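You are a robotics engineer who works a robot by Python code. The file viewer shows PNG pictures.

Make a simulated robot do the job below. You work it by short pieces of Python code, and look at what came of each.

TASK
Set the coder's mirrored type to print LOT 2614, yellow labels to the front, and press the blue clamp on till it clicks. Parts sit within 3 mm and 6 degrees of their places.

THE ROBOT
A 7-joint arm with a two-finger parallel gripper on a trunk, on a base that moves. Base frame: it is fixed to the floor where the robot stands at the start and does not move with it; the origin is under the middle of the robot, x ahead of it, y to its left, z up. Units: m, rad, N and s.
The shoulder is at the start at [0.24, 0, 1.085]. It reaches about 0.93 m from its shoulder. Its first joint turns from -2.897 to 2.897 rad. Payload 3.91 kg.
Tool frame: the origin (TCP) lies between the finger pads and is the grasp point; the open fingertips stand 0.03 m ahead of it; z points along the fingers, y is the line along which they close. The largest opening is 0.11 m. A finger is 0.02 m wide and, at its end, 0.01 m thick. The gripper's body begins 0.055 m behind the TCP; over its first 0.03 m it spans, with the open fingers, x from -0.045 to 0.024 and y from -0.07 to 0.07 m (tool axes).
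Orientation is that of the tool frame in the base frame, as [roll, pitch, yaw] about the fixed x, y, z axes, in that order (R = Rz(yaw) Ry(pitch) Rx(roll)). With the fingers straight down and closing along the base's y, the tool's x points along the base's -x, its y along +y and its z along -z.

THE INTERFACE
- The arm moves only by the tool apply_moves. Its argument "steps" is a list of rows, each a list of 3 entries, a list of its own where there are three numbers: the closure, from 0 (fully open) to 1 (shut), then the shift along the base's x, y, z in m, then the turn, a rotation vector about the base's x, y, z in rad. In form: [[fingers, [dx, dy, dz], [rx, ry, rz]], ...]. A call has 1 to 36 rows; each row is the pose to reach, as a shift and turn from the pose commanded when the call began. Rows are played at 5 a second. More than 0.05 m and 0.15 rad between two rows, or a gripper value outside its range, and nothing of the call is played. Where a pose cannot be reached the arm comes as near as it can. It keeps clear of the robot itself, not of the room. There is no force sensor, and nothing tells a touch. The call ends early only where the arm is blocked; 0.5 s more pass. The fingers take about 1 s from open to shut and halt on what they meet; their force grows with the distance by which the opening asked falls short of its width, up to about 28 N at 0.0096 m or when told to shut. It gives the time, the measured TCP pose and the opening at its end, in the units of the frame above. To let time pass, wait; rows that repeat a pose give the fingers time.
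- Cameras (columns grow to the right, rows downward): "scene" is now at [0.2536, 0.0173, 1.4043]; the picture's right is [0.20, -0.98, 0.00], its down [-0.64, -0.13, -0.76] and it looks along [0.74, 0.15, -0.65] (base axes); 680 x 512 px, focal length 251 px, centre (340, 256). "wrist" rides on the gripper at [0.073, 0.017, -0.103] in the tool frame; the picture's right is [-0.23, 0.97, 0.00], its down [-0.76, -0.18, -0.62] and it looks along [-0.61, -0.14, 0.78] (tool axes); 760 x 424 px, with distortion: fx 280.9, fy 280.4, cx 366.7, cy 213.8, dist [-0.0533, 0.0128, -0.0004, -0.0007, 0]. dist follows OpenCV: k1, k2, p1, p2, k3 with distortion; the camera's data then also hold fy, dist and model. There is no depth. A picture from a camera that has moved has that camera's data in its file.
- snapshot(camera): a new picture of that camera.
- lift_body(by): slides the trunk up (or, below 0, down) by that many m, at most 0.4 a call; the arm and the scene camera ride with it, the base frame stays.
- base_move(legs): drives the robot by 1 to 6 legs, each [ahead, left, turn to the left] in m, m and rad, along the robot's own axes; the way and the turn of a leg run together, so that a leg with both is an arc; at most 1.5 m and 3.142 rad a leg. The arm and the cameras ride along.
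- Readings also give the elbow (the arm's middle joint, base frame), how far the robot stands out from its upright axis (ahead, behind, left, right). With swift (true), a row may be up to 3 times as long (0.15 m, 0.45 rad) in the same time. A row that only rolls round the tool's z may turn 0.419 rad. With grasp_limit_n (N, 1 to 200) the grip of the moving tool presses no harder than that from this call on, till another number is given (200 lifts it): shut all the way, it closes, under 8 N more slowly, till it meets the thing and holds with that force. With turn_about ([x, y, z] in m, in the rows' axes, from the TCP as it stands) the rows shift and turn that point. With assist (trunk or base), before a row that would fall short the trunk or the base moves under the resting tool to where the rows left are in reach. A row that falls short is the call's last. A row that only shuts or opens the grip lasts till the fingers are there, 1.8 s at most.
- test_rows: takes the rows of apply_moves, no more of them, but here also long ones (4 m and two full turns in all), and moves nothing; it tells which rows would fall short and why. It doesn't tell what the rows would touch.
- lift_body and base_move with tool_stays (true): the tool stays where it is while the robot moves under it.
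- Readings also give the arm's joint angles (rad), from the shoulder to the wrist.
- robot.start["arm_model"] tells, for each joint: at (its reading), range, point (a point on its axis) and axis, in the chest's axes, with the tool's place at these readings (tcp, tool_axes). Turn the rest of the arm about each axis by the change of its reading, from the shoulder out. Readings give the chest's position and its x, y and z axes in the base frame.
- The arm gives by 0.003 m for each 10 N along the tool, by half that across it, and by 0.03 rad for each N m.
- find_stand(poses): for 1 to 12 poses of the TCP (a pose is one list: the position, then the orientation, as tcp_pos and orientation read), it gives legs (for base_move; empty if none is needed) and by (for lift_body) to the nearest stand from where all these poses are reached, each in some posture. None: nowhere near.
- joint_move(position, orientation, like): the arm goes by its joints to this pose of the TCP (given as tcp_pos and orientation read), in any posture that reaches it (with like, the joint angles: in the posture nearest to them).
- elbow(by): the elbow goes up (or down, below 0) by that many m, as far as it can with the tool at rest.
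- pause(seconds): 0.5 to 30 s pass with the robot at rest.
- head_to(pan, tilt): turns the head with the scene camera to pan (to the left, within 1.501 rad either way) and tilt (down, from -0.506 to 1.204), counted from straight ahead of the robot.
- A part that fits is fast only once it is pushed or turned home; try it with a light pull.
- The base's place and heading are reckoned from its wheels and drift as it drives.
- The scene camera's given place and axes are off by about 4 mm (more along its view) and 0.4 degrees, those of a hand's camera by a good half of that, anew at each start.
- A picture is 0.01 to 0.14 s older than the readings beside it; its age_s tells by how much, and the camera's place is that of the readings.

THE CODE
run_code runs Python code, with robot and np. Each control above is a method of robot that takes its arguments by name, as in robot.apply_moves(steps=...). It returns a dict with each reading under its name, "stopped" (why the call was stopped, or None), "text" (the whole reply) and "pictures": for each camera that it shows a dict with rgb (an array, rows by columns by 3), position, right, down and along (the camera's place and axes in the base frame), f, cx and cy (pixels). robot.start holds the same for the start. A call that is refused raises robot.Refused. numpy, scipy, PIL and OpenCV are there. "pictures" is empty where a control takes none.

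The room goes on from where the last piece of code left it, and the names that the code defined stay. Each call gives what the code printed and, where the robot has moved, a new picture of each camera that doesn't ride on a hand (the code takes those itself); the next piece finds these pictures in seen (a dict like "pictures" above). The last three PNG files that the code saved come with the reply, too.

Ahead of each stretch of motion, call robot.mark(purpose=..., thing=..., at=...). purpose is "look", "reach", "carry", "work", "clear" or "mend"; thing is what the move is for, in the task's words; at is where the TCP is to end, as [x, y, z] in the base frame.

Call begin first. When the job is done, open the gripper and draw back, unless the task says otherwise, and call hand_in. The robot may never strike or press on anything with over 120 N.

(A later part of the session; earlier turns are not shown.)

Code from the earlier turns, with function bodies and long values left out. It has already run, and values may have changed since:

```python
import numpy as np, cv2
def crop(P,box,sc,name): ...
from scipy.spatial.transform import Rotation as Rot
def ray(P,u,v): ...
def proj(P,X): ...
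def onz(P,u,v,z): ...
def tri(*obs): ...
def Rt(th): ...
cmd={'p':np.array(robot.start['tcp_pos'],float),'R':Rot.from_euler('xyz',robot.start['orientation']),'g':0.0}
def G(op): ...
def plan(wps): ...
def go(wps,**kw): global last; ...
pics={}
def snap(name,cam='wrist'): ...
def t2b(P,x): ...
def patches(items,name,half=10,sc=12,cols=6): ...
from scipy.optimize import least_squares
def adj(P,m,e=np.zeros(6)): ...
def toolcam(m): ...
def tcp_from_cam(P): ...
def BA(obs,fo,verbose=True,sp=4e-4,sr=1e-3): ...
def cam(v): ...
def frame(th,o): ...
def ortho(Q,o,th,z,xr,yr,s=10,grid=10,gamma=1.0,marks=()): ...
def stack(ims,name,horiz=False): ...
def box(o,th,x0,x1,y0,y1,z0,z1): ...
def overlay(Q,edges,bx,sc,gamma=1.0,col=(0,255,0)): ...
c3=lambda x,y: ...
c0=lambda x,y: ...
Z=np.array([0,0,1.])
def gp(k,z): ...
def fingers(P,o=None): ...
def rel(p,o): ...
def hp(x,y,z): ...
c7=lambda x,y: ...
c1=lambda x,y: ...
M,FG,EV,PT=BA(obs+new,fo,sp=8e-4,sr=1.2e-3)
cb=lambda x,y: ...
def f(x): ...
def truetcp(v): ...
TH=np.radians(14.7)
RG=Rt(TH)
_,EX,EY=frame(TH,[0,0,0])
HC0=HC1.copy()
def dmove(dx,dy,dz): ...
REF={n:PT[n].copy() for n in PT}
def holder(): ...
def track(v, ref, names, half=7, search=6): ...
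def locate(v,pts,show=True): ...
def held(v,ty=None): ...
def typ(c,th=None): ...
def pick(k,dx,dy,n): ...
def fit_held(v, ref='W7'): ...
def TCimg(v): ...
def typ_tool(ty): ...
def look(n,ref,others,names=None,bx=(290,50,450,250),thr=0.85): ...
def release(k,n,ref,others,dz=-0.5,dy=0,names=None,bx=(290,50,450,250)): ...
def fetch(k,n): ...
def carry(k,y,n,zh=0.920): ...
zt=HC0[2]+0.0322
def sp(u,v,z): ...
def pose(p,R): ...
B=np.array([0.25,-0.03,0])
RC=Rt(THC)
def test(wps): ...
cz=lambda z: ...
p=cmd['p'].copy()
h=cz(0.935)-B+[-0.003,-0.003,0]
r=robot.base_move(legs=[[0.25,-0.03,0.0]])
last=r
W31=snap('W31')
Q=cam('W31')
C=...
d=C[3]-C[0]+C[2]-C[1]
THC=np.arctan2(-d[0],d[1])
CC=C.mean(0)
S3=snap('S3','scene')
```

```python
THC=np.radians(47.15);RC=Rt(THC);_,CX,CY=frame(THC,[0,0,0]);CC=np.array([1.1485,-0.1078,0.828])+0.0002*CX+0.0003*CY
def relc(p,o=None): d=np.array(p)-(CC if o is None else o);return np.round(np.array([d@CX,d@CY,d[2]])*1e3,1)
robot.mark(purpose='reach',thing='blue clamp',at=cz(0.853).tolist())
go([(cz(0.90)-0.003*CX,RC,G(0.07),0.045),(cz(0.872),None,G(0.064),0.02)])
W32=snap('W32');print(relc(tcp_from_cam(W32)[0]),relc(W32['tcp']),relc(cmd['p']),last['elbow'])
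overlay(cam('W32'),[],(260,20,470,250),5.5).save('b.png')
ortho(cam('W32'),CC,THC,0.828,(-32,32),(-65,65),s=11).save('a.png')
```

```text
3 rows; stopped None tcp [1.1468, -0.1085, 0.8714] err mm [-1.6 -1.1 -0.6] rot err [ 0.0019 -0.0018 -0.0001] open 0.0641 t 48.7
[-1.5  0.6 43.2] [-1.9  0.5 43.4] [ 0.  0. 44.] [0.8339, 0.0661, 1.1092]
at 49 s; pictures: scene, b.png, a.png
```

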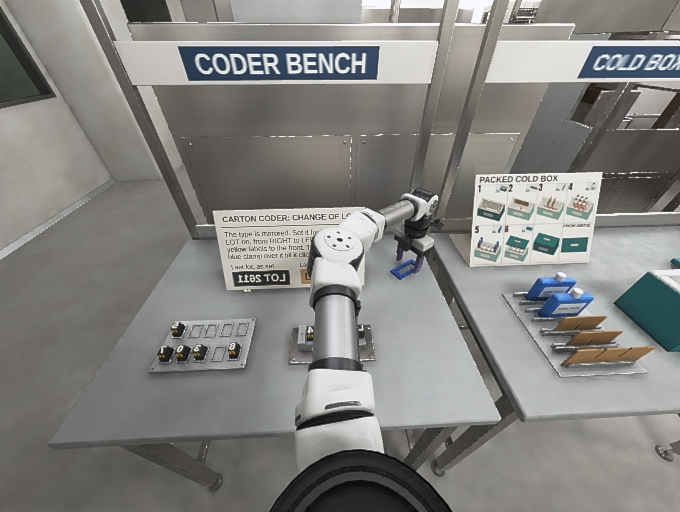

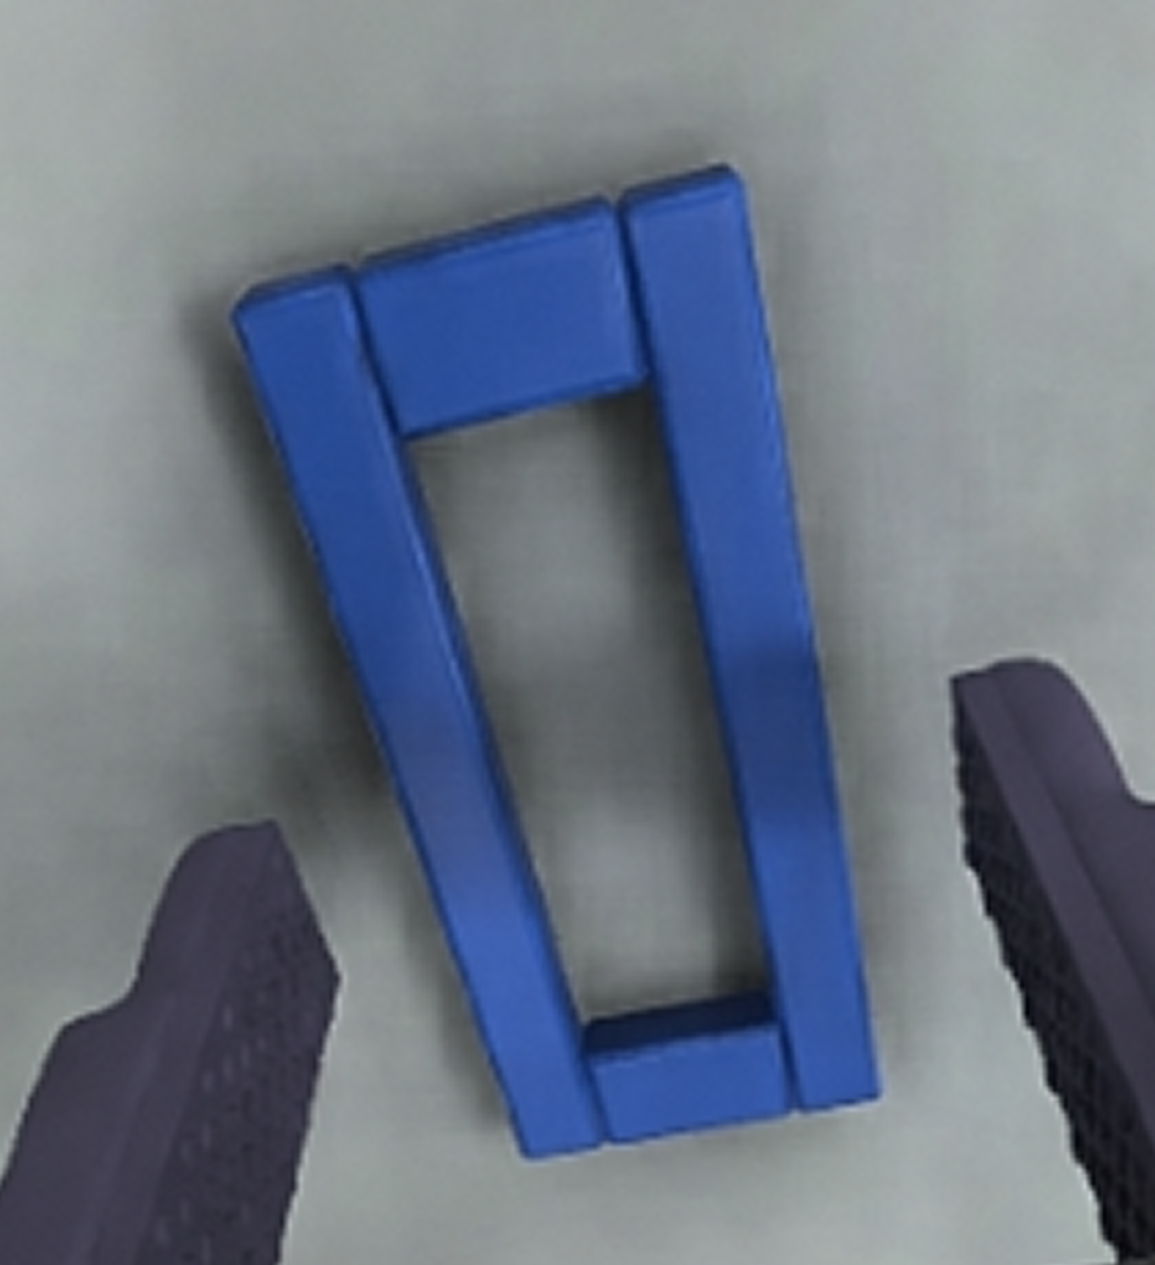

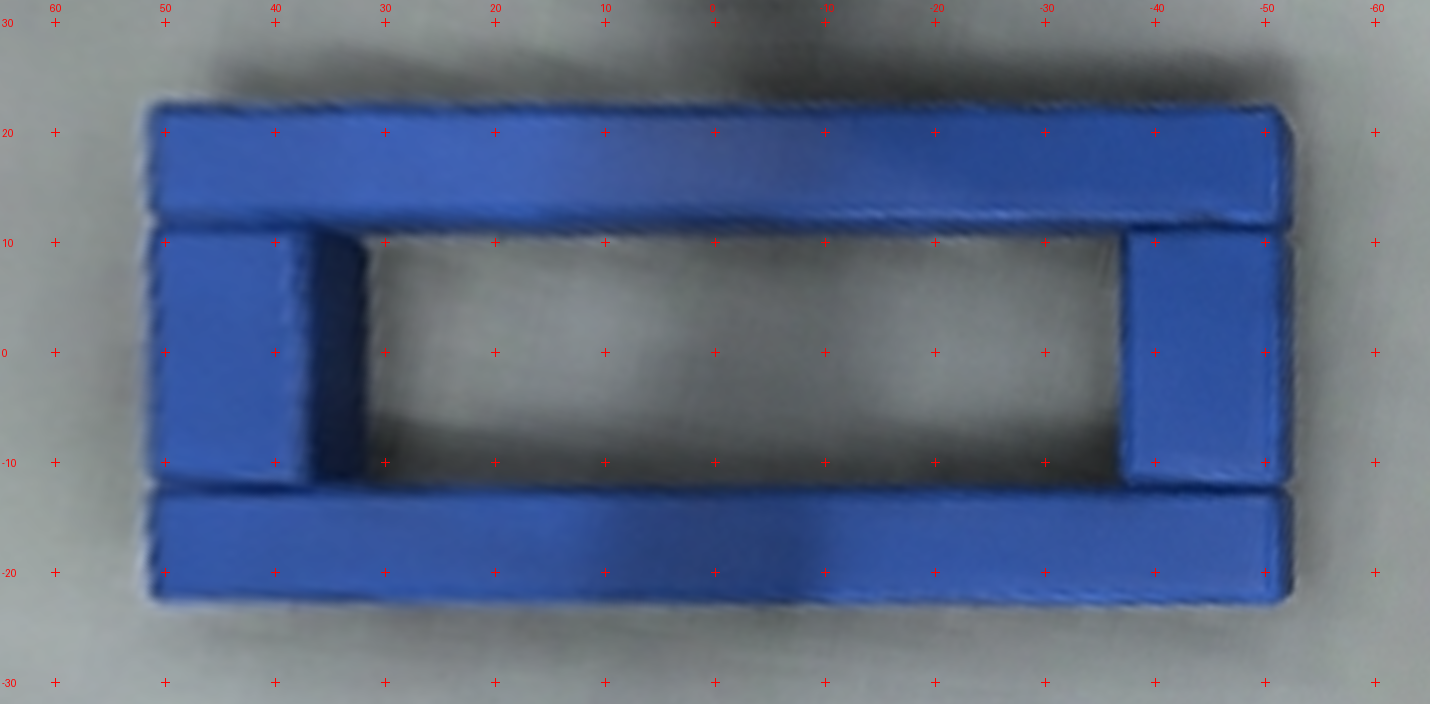

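```python
def orth_arr(Q,o,th,z,xr,yr,s=1.0):
    o,ex,ey=frame(th,[o[0],o[1],z]);H=int((xr[1]-xr[0])*s);Wd=int((yr[1]-yr[0])*s)
    jj,ii=np.meshgrid(np.arange(Wd)+.5,np.arange(H)+.5);x=(xr[1]-ii/s)/1e3;y=(yr[1]-jj/s)/1e3
    uv=proj(Q,(o+x[...,None]*ex+y[...,None]*ey).reshape(-1,3)).reshape(H,Wd,2).astype(np.float32)-0.5
    return cv2.remap(Q['rgb'].astype(np.float32).mean(2),uv[...,0],uv[...,1],cv2.INTER_LINEAR)
def ncc(a,b):
    f=lambda x:(cv2.GaussianBlur(x,(0,0),1.2)-cv2.GaussianBlur(x,(0,0),5))[8:-8,8:-8]
    a,b=f(a),f(b);a-=a.mean();b-=b.mean();return (a*b).sum()/np.sqrt((a*a).sum()*(b*b).sum())
zs=np.arange(0.812,0.8325,0.001)
for va,vb,xr,yr in(('W1','W2',(-165,-120),(-10,40)),('W1','W2',(65,110),(-20,20)),('W1','W0',(-175,-80),(-120,-30)),('W1','W7',(-170,-80),(-80,10)),('W2','W0',(-170,-90),(0,60)),('W2','W7',(-170,-90),(-10,40)),('W2','W3',(-50,40),(140,170))):
    c=[ncc(orth_arr(cam(va),HC0,TH,z,xr,yr),orth_arr(cam(vb),HC0,TH,z,xr,yr)) for z in zs];print(va,vb,zs[np.argmax(c)],round(max(c),2),round(min(c),2))
for xr,yr in(((45,140),(-55,40)),((-150,-70),(-40,20))):
    c=[ncc(orth_arr(cam('W31'),CC,THC,z,xr,yr),orth_arr(cam('W32'),CC,THC,z,xr,yr)) for z in zs];print(zs[np.argmax(c)],round(max(c),2),round(min(c),2))
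stack([ortho(cam(v),HC0,TH,0.822,(-215,-165),(-60,160),s=6) for v in('W0','W1','W2')],'a.png')
```

```text
W1 W2 0.812 0.04 -0.45
W1 W2 0.812 0.63 -0.2
W1 W0 0.8240000000000001 -0.02 -0.07
W1 W7 0.8320000000000001 -0.06 -0.1
W2 W0 0.8290000000000001 -0.01 -0.02
W2 W7 0.8260000000000001 0.12 -0.1
W2 W3 0.8240000000000001 0.14 0.07
0.812 -0.02 -0.14
0.8250000000000001 0.92 0.87
at 49 s; pictures: a.png
```

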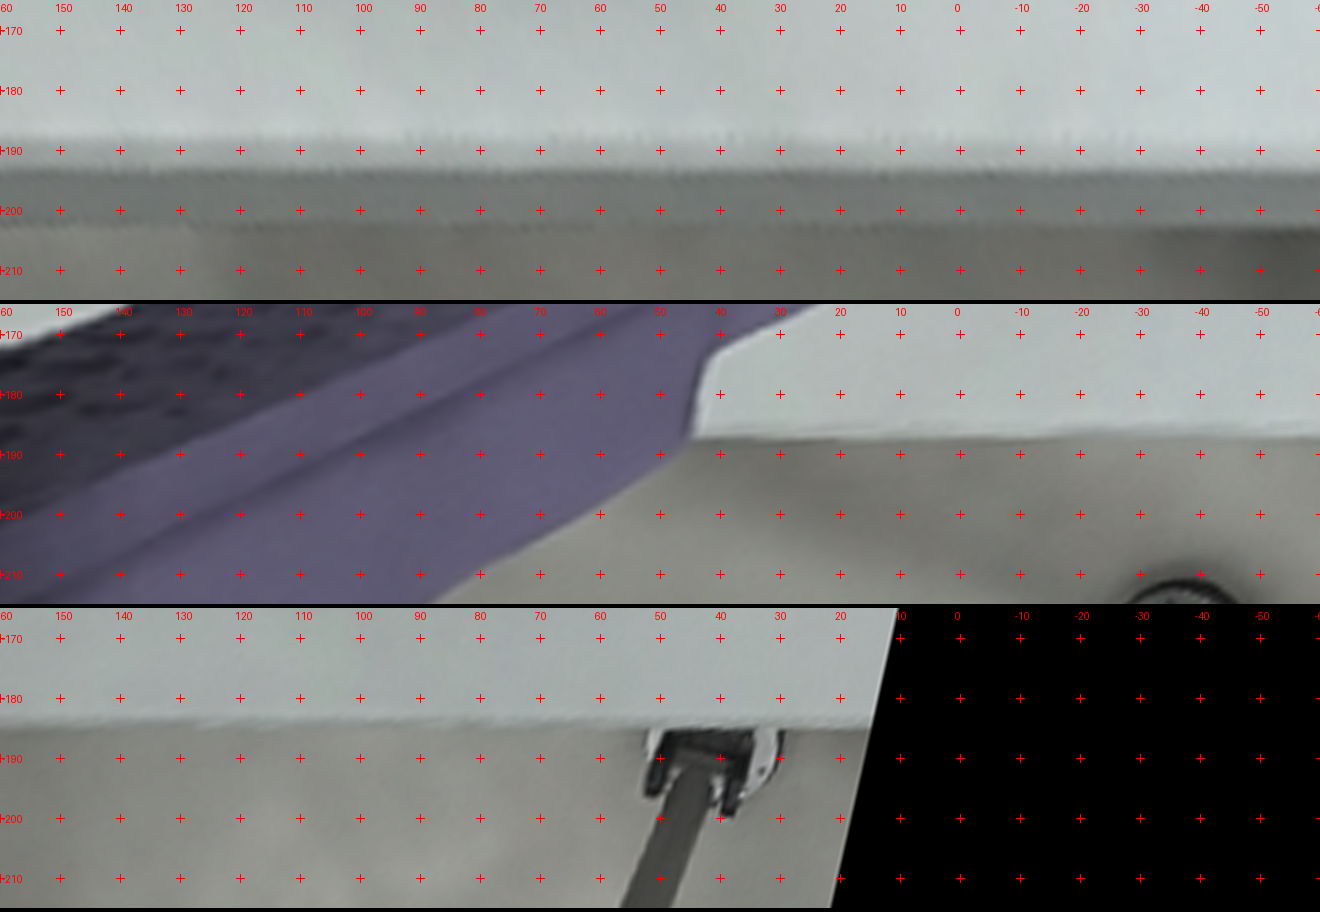

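```python
CC=CC-0.0003*CX-0.0008*CY
go([(cz(0.858)+0.0008*CX,None,G(0.058),0.02),(cz(0.8495)+0.0008*CX,None,G(0.056),0.005)])
W33=snap('W33');print(relc(tcp_from_cam(W33)[0]),relc(W33['tcp']),relc(cmd['p']))
overlay(cam('W33'),[],(260,30,470,260),5.5,0.7).save('b.png')
ortho(cam('W33'),CC,THC,0.825,(-32,32),(-65,65),s=11,gamma=0.7).save('a.png')
S4=snap('S4','scene');crop(S4,(380,245,435,290),18,'c.png')
```

```text
3 rows; stopped None tcp [1.1498, -0.1077, 0.8493] err mm [ 0.5 -0.1 -0.2] rot err [ 0.0019 -0.0018 -0.0001] open 0.0569 t 49.5
[ 0.7 -0.9 22.7] [ 1.1 -0.4 21.3] [ 0.8  0.  21.5]
at 50 s; pictures: scene, b.png, a.png, c.png
```

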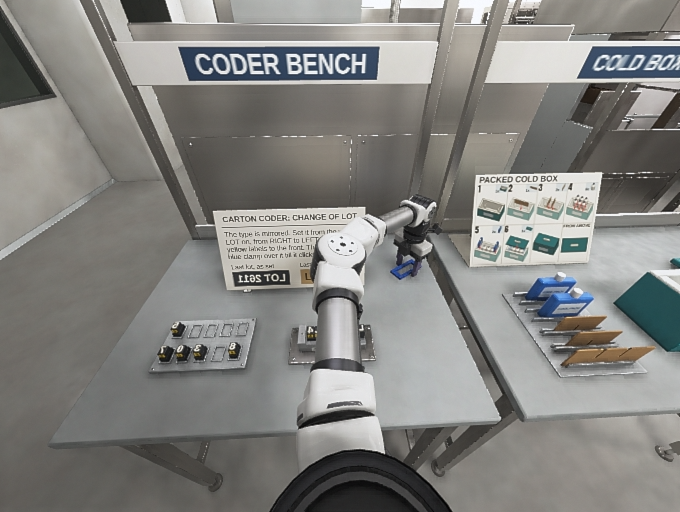

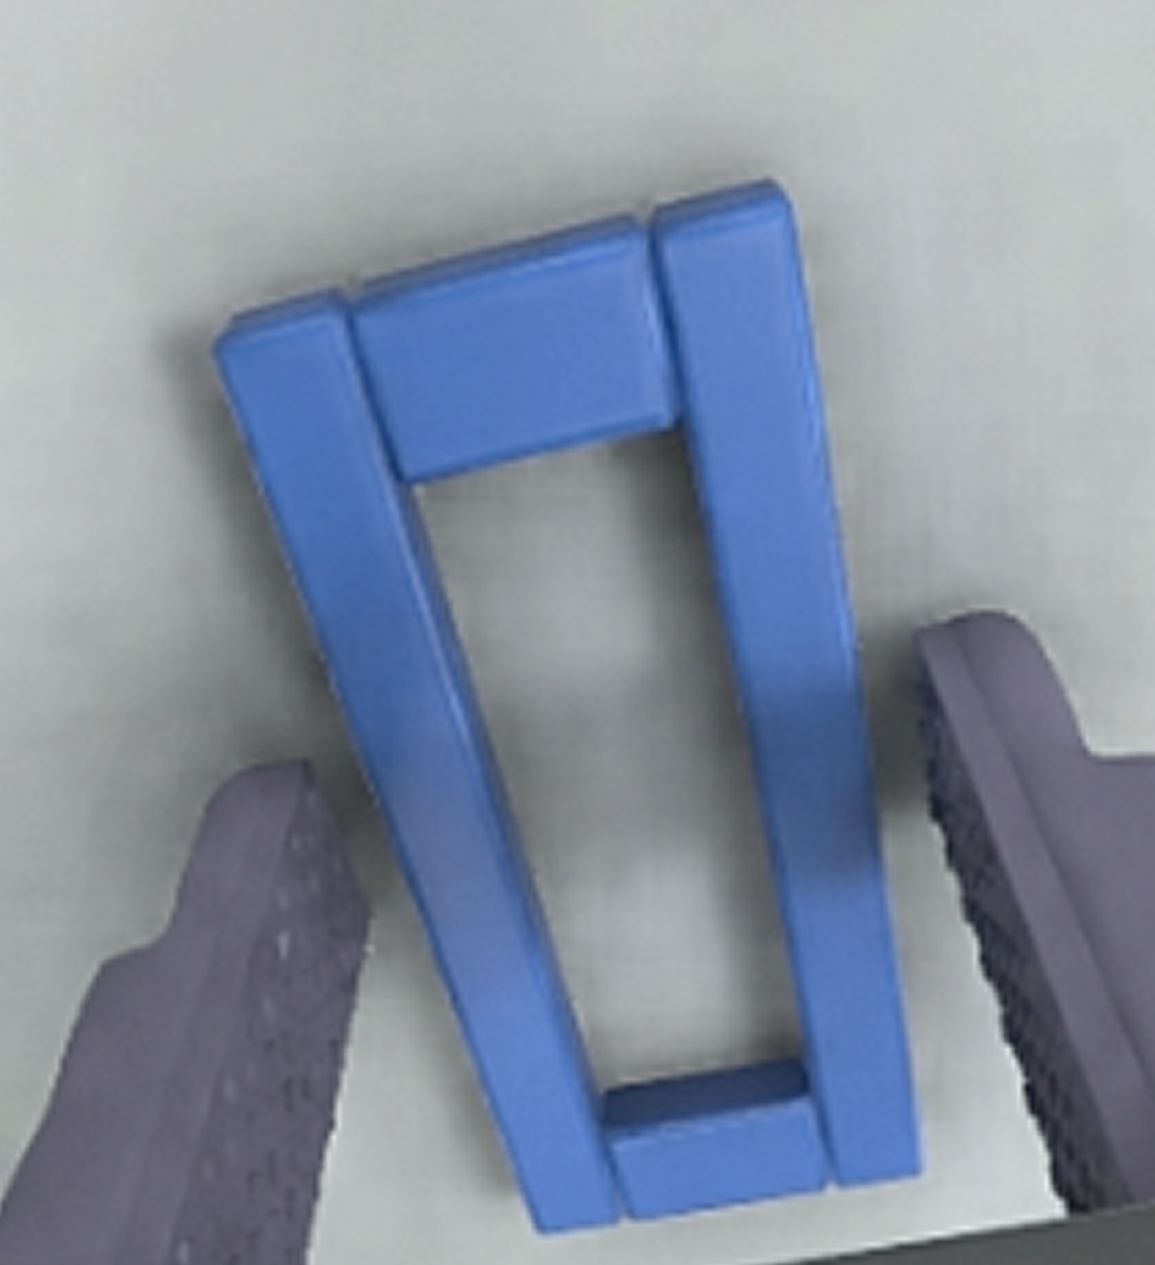

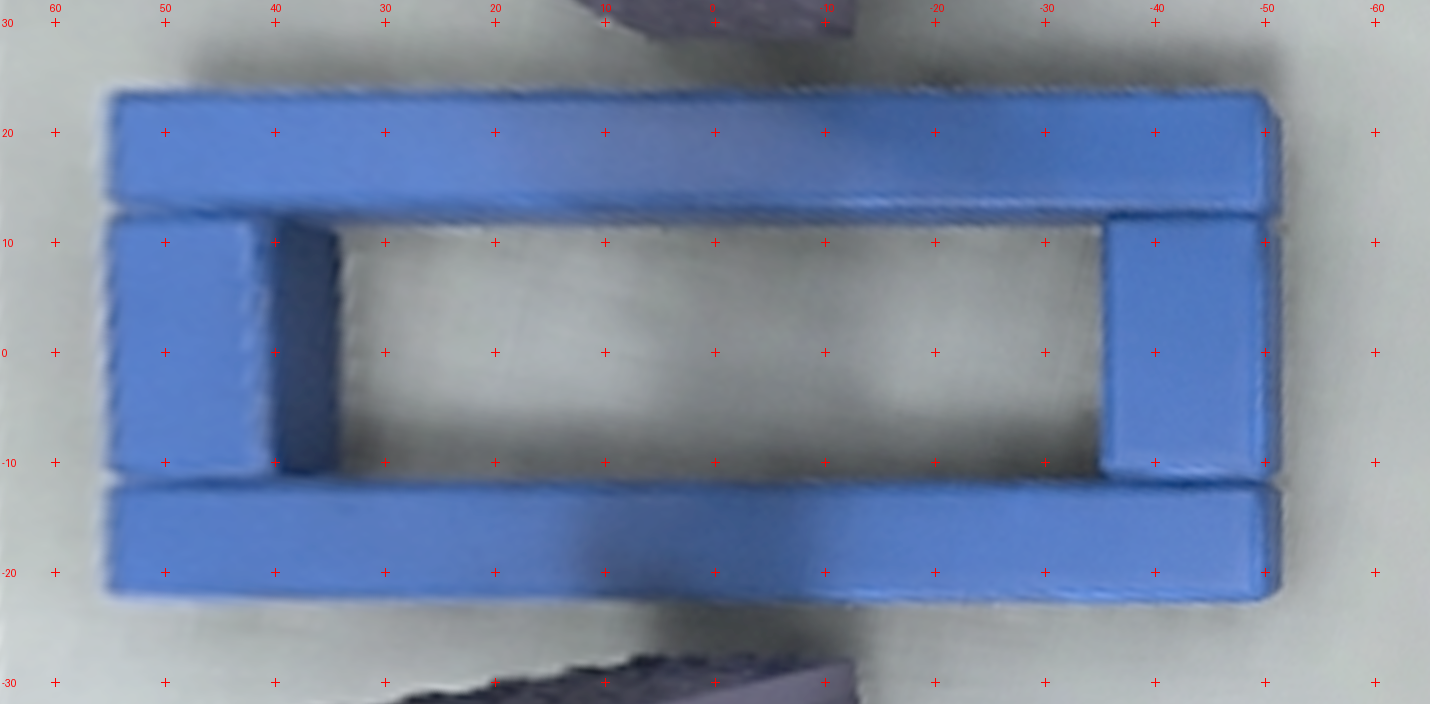

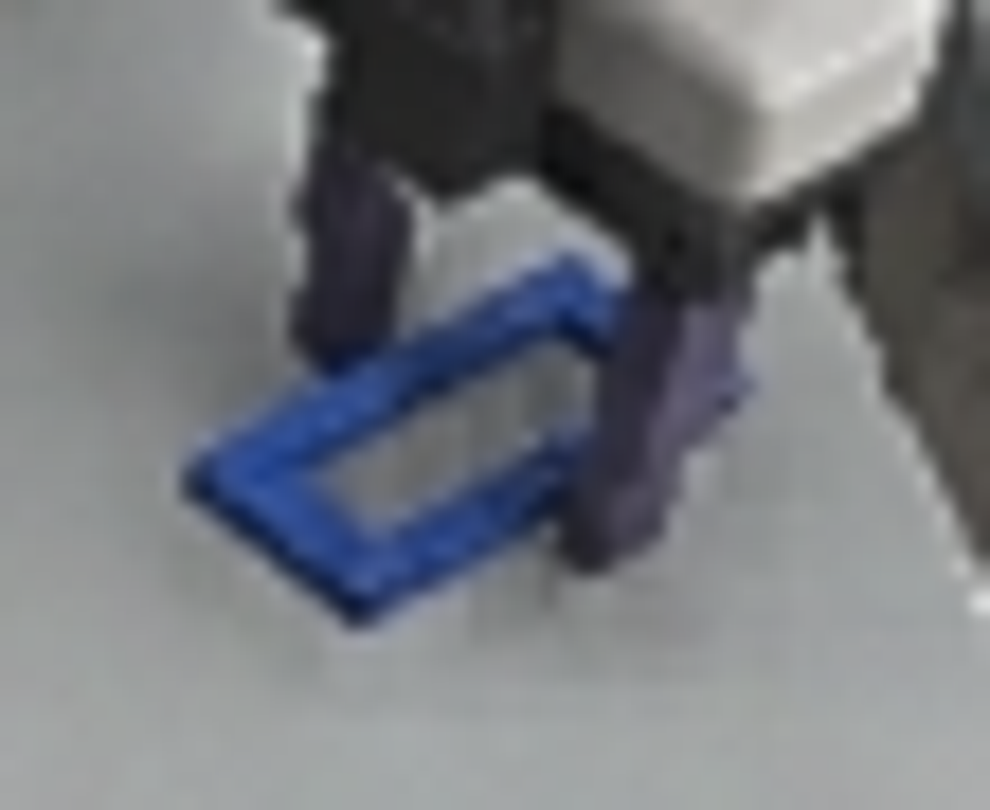

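```python
go([(cmd['p']+0.003*CY-0.0017*Z,None,G(0.052),0.02),(None,None,G(0.034),0.01)])
W34=snap('W34');print(relc(tcp_from_cam(W34)[0]),relc(W34['tcp']),relc(cmd['p']))
def tortho(v,zt,s=11,gamma=0.7,marks=()):
    # tool-frame plan view; up = tool -y, left = tool -x
    Q=TCimg(v);A=np.array([[0,-1,0],[-1,0,0],[0,0,-1.]])
    for k in('position','right','down','along'):Q[k]=A@Q[k]
    return ortho(Q,[0,0],0,-zt,(-32,32),(-65,65),s=s,gamma=gamma,marks=marks)
tortho('W34',0.024).save('a.png');overlay(cam('W34'),[],(260,30,470,260),5.5,0.7).save('b.png')
```

```text
2 rows; stopped None tcp [1.1484, -0.1072, 0.8496] err mm [ 1.3 -1.6  1.8] rot err [ 0.0004 -0.0004 -0.0001] open 0.045 t 50.2
[-0.3  0.6 20.8] [ 0.5  1.  21.6] [ 0.8  3.  19.8]
at 50 s; pictures: scene, a.png, b.png
```

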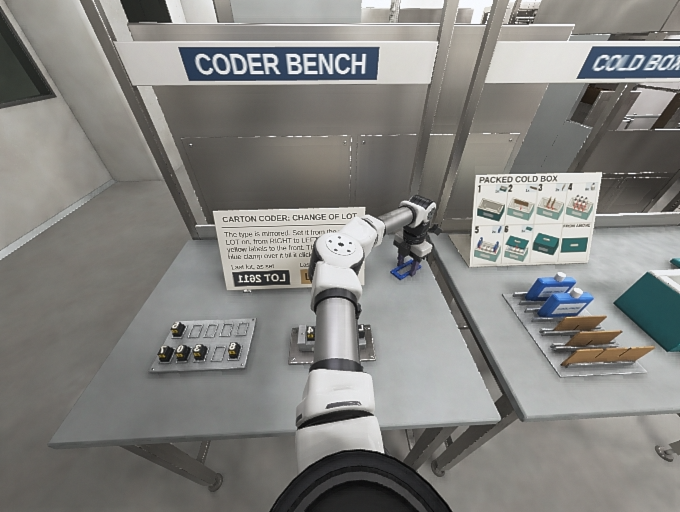

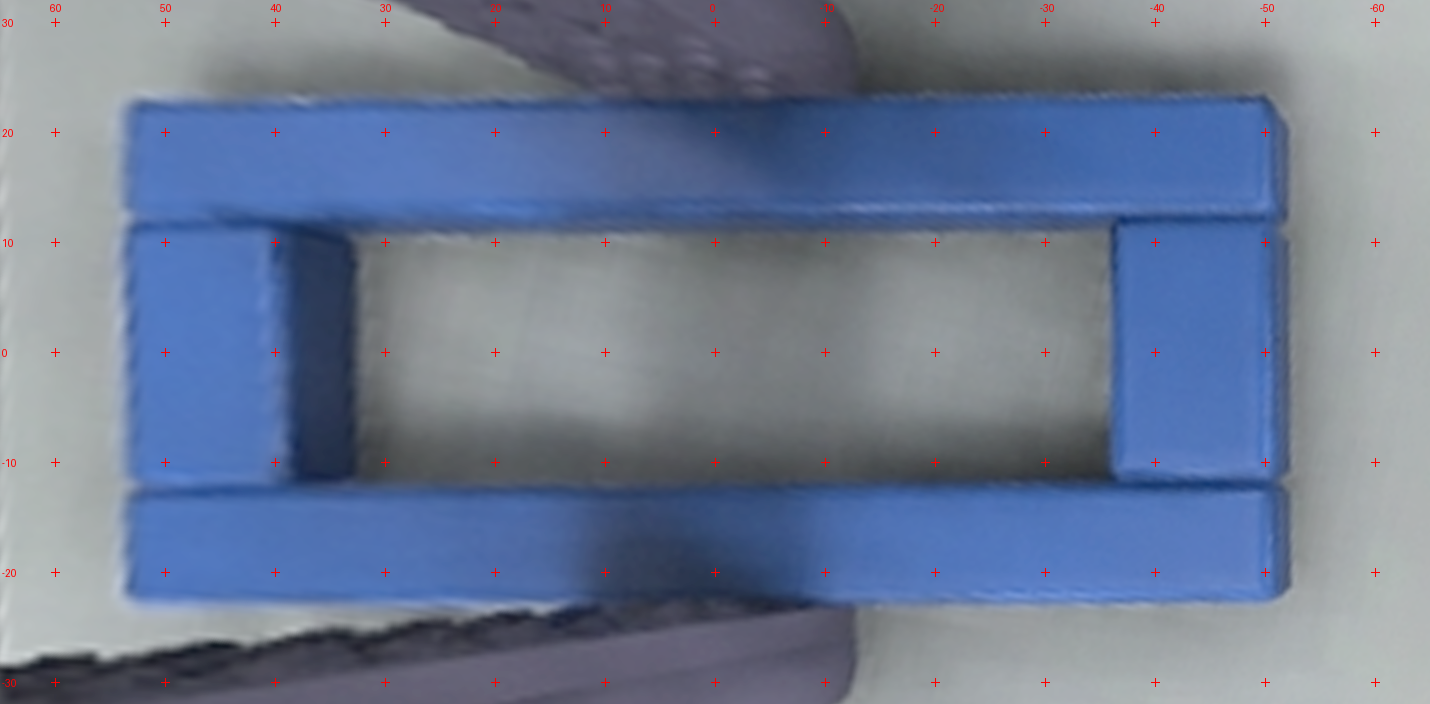

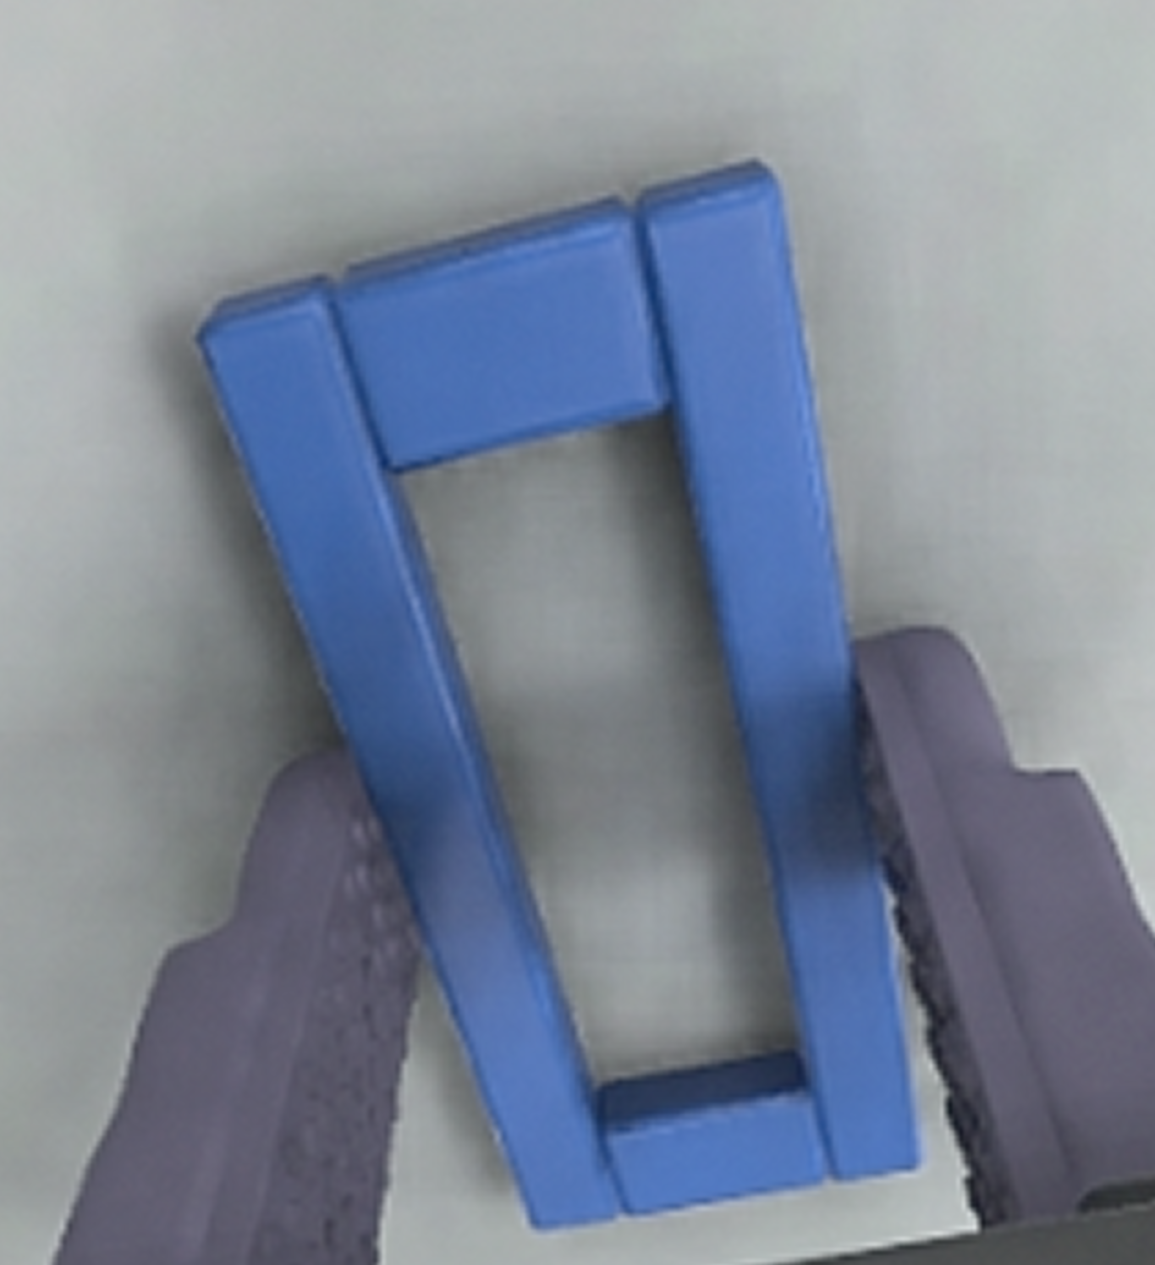

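```python
RGc=Rt(TH-0.004-0.003);p=cmd['p'].copy()
def mix(t): return Rt(THC+(TH-0.007-THC)*t)
robot.mark(purpose='carry',thing='blue clamp',at=hp(0,-2,0.8955).tolist())
wps=[(p+0.012*Z,None,None,0.015),(p+0.04*Z-0.012*EX,None,None,0.035),(hp(160,-268,0.925),mix(0.25),None,0.048),(hp(75,-200,0.94),mix(0.6),None,0.048),(hp(20,-105,0.942),mix(0.9),None,0.048),(hp(2,-22,0.938),RGc,None,0.045),(hp(0.5,-2,0.928),RGc,None,0.015)]
print(robot.test_rows(steps=plan(wps)[0])['text'])
r=go(wps);print(r['elbow'],r['joint angles'])
W35=snap('W35');overlay(cam('W35'),holder(),(260,10,470,260),5.2,0.7).save('b.png');tortho('W35',0.0245).save('a.png')
```

```text
every row is in reach
14 rows; stopped None tcp [0.827, 0.0968, 0.9292] err mm [-0.7 -0.7  1.2] rot err [-0.0006  0.0025 -0.0018] open 0.045 t 53.4
[0.5412, 0.315, 1.1705] [-1.51, 1.803, 1.531, 2.26, 1.363, 1.457, 0.572]
at 53 s; pictures: scene, b.png, a.png
```

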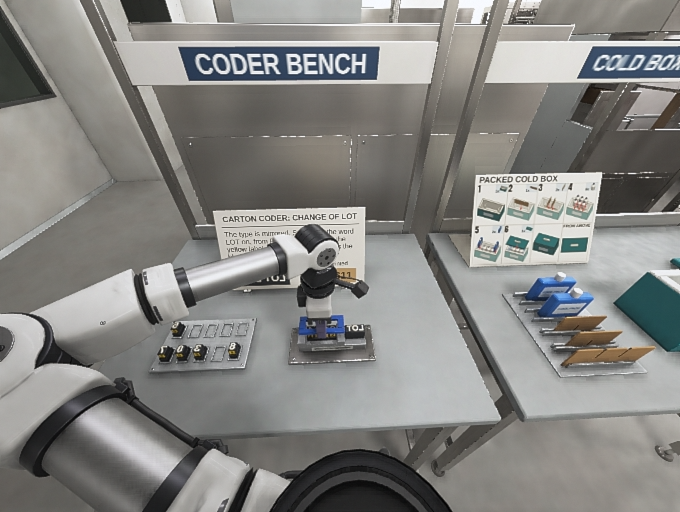

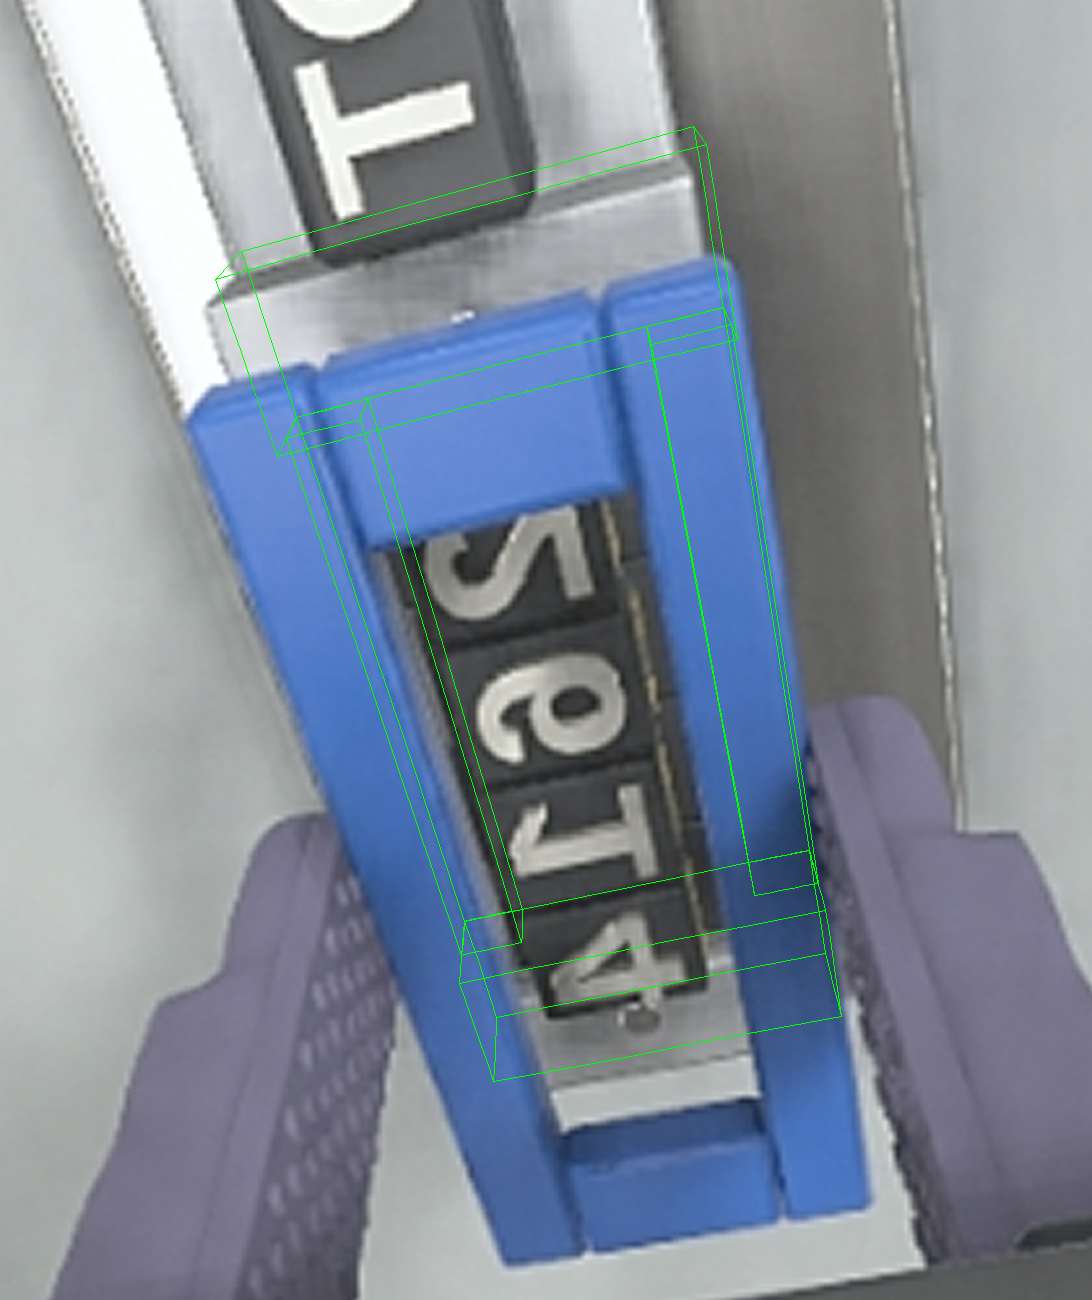

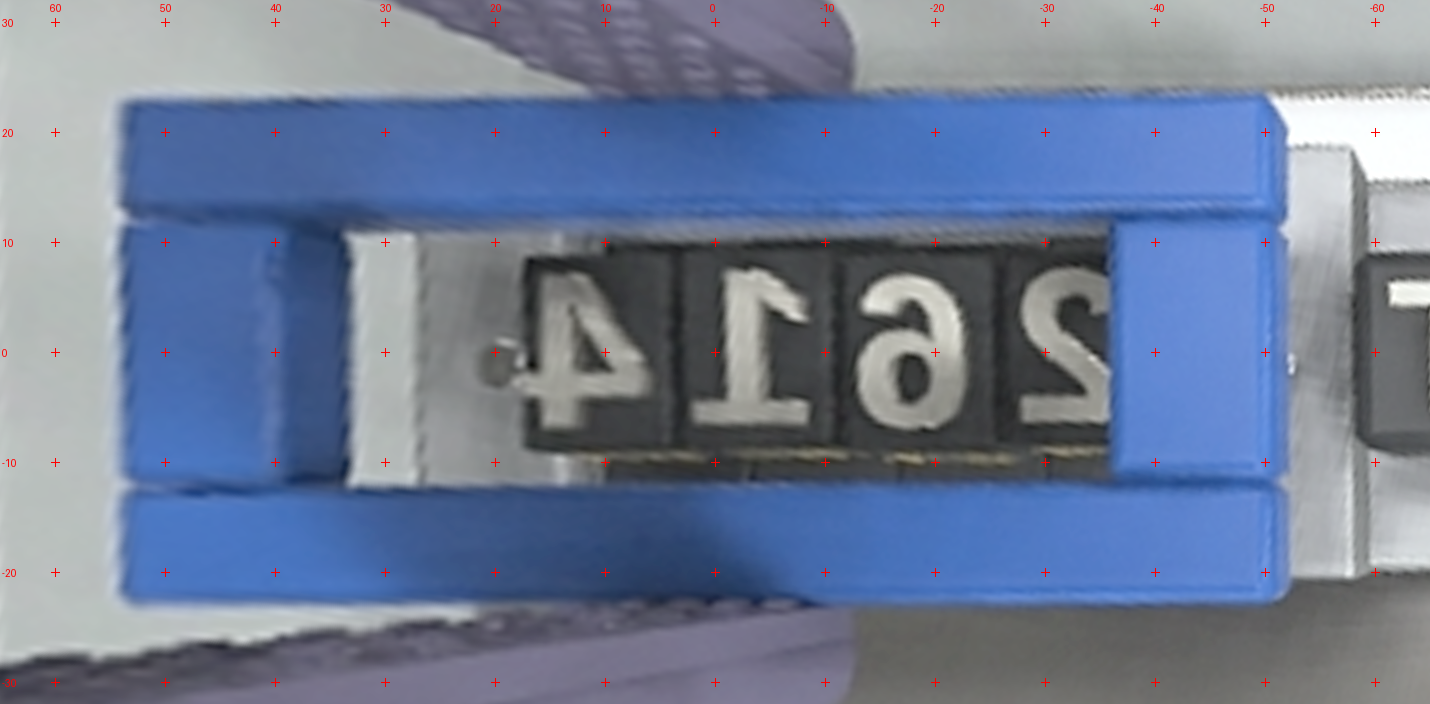

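```python
Q=cam('W30');REF['s4']=onz(Q,290+(1135-740)/4.6,30+700/4.6,zt)
def locate2(v,pts,sp=(0.004,0.004,0.0015),sr=(0.002,0.002,0.006),e0=np.zeros(6)):
    def f(e):
        Q=adj(pics[v],M,e)
        return np.r_[np.ravel([(proj(Q,REF[n])[0]-[a,b])/0.4 for n,a,b,*_ in pts]),(e[:3]-e0[:3])/sp,(e[3:]-e0[3:])/sr]
    s=least_squares(f,e0.copy(),x_scale=1e-3,loss='soft_l1');EV[v]=np.r_[s.x,0]
    print(v,[(p[0],round(p[3],2) if len(p)>3 else '') for p in pts],'res',np.round(s.fun[:-6]*.4,1),'e',np.round(s.x*1e3,1))
    p,R=truetcp(v);print('  tcp',rel(p,HC0),'read',rel(pics[v]['tcp'],HC0),'cmd',rel(cmd['p'],HC0),'rot',np.round((R*RG.inv()).as_rotvec(),4));return p,R
pts=track('W35','W30',['s6','s6b','s1','s1b','s4'],half=6,search=9)+track('W35','W14',['Tb','Tl'],search=9)+track('W35','W7',['bRfr'],search=9)
print([(a,round(b,1),round(c,1),round(d,2)) for a,b,c,d in pts])
p,R=locate2('W35',[q for q in pts if q[3]>0.85])
CL=np.array([-0.002,0.0,0.0245])
def clampE(p,R):
    E=box([0,0,0],0,-23,23,-52,52,-7,0)+box([0,0,0],0,-12.1,12.1,-37.8,37.8,-7,0);Ry=Rot.from_rotvec([0,0,0.004])
    T=lambda q:p+R.apply(CL+(lambda w:np.array([-w[1],-w[0],-w[2]]))(Ry.apply(q)))
    return [(T(a),T(b)) for a,b in E]
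def clamp_state(v):
    p,R=truetcp(v);print('  clamp bottom centre',rel(p+R.apply(CL+[0,0,0.007]),HC0),'yaw',round((R*RG.inv()).as_rotvec()[2]+0.004,4))
clamp_state('W35')
overlay(cam('W35'),clampE(p,R),(260,40,470,260),5.2,0.7).save('b.png')
stack([ortho(cam(v),HC0,TH,HC0[2]+0.0314,(-20,20),(-75,50),s=11,gamma=0.6,marks=[(-12.1,12.1,-37.8,37.8)]) for v in('W35','W30')],'a.png')
```

```text
[('s6', np.float64(371.7), np.float64(145.9), 0.94), ('s6b', np.float64(357.5), np.float64(150.5), 0.97), ('s1', np.float64(380.7), np.float64(170.4), 0.96), ('s1b', np.float64(361.7), np.float64(173.2), 0.98), ('s4', np.float64(380.2), np.float64(194.5), 0.96), ('Tb', np.float64(350.3), np.float64(29.0), 0.98), ('Tl', np.float64(327.0), np.float64(50.3), 0.99), ('bRfr', np.float64(392.9), np.float64(43.7), 0.92)]
W35 [('s6', 0.94), ('s6b', 0.97), ('s1', 0.96), ('s1b', 0.98), ('s4', 0.96), ('Tb', 0.98), ('Tl', 0.99), ('bRfr', 0.92)] res [-0.1  0.3 -0.1 -0.1  0.   0.  -0.  -0.  -0.  -0.2  0.   0.2 -0.   0.1  0.2 -0.4] e [-1.5 -2.6  0.3 -0.4  0.1 -1.3]
  tcp [-3.  -3.8 83. ] read [-0.3 -2.5 82.2] cmd [ 0.5 -2.  81. ] rot [-0.0006  0.0049 -0.0066]
  clamp bottom centre [-3.1 -1.7 51.5] yaw -0.0026
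at 53 s; pictures: b.png, a.png
```

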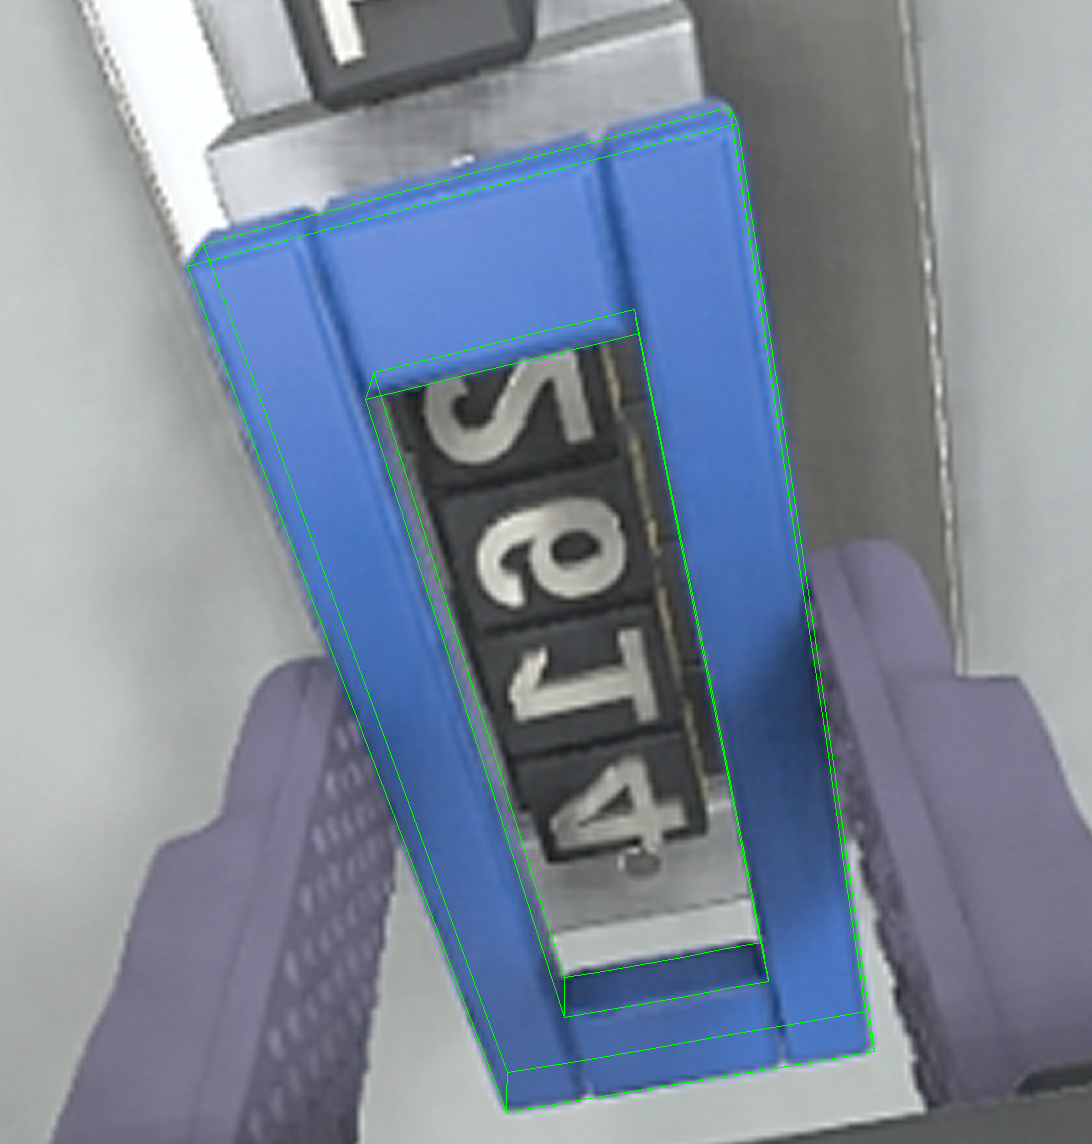

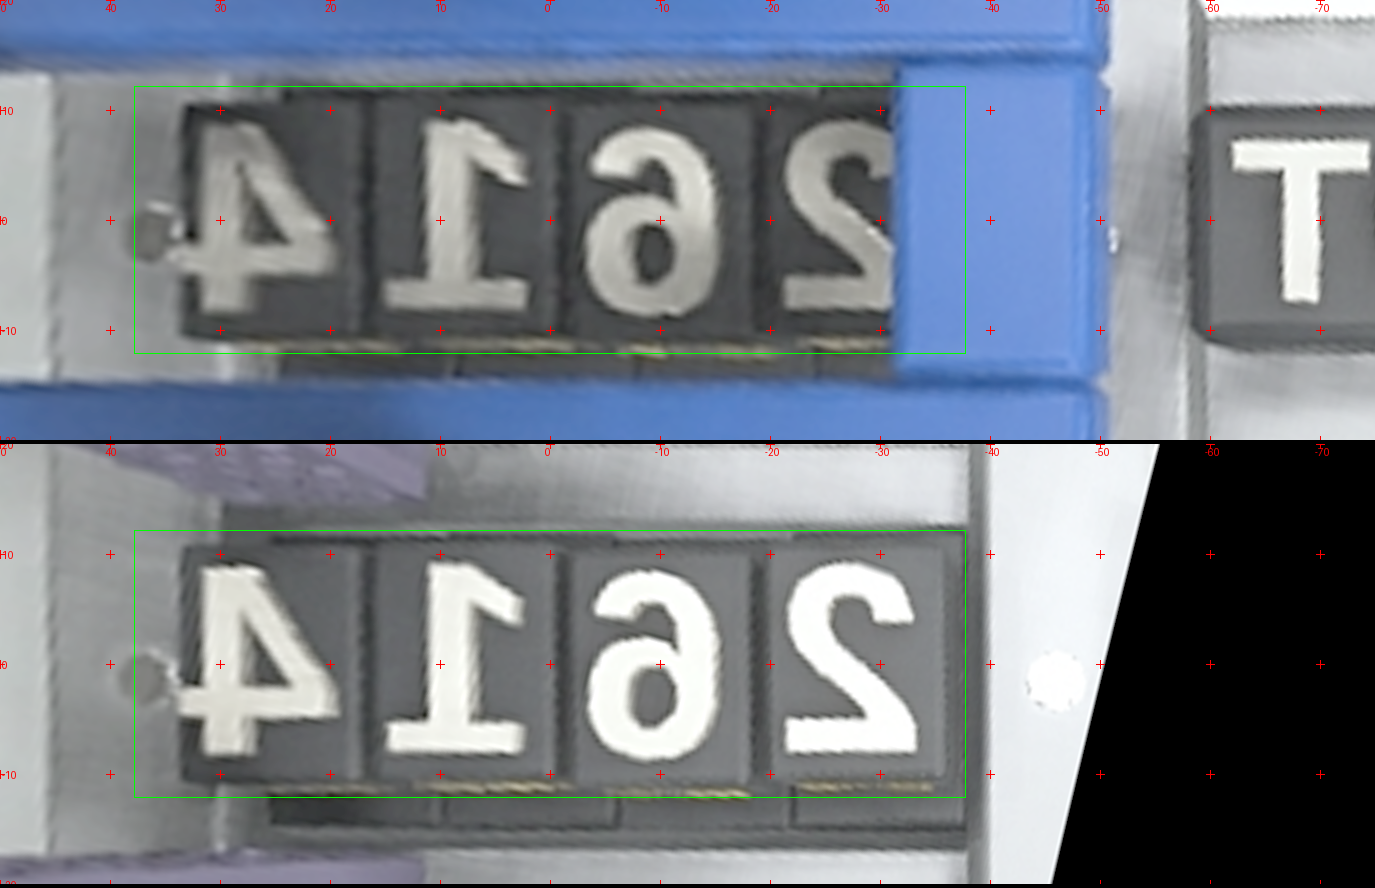

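```python
Rn=Rot.from_rotvec([0,-0.002,0.002])*cmd['R']
go([(dmove(2.6,1.0,-8),Rn,None,0.01),(dmove(2.6,1.0,-15.5),None,None,0.01)])
NM4=['s6','s6b','s1','s1b','s4','s2b','Tb','Tl','bRfr']
def lookc(n,ref):
    snap(n);e0=np.r_[np.array([-1.2,-2.4,0.3])*1e-3,0,0,-0.001]
    pts=track(n,ref,NM4,half=6,search=9);p,R=locate2(n,[q for q in pts if q[3]>0.88],sp=(0.0012,)*3,sr=(0.0015,0.0015,0.002),e0=e0);clamp_state(n)
    tortho(n,0.0245,marks=[(-23,23,-50,54)]).save('a.png');overlay(cam(n),[],(260,20,470,260),5,0.7).save('b.png')
lookc('W36','W35')
```

```text
2 rows; stopped None tcp [0.8291, 0.0999, 0.9146] err mm [-0.8  0.8  2.1] rot err [ 0.0026 -0.     -0.0018] open 0.045 t 54.3
W36 [('s6', 0.95), ('s6b', 0.96), ('s1', 0.94), ('s1b', 0.97), ('s4', 0.92), ('s2b', 0.96), ('Tb', 0.99), ('Tl', 0.99), ('bRfr', 0.99)] res [-0.1 -0.   0.1  0.1  0.3 -0.1  0.1 -0.1  0.1 -0.1 -0.3  0.1 -0.  -0.  -0.2  0.2  0.2 -0.1] e [-2.2 -2.4  0.9 -0.3  0.1  0.2]
  tcp [-0.5 -2.9 67.1] read [ 2.5  0.  67.6] cmd [ 3.1 -1.  65.5] rot [ 0.0021 -0.003  -0.0072]
  clamp bottom centre [-0.4 -0.9 35.6] yaw -0.0032
at 54 s; pictures: scene, a.png, b.png
```

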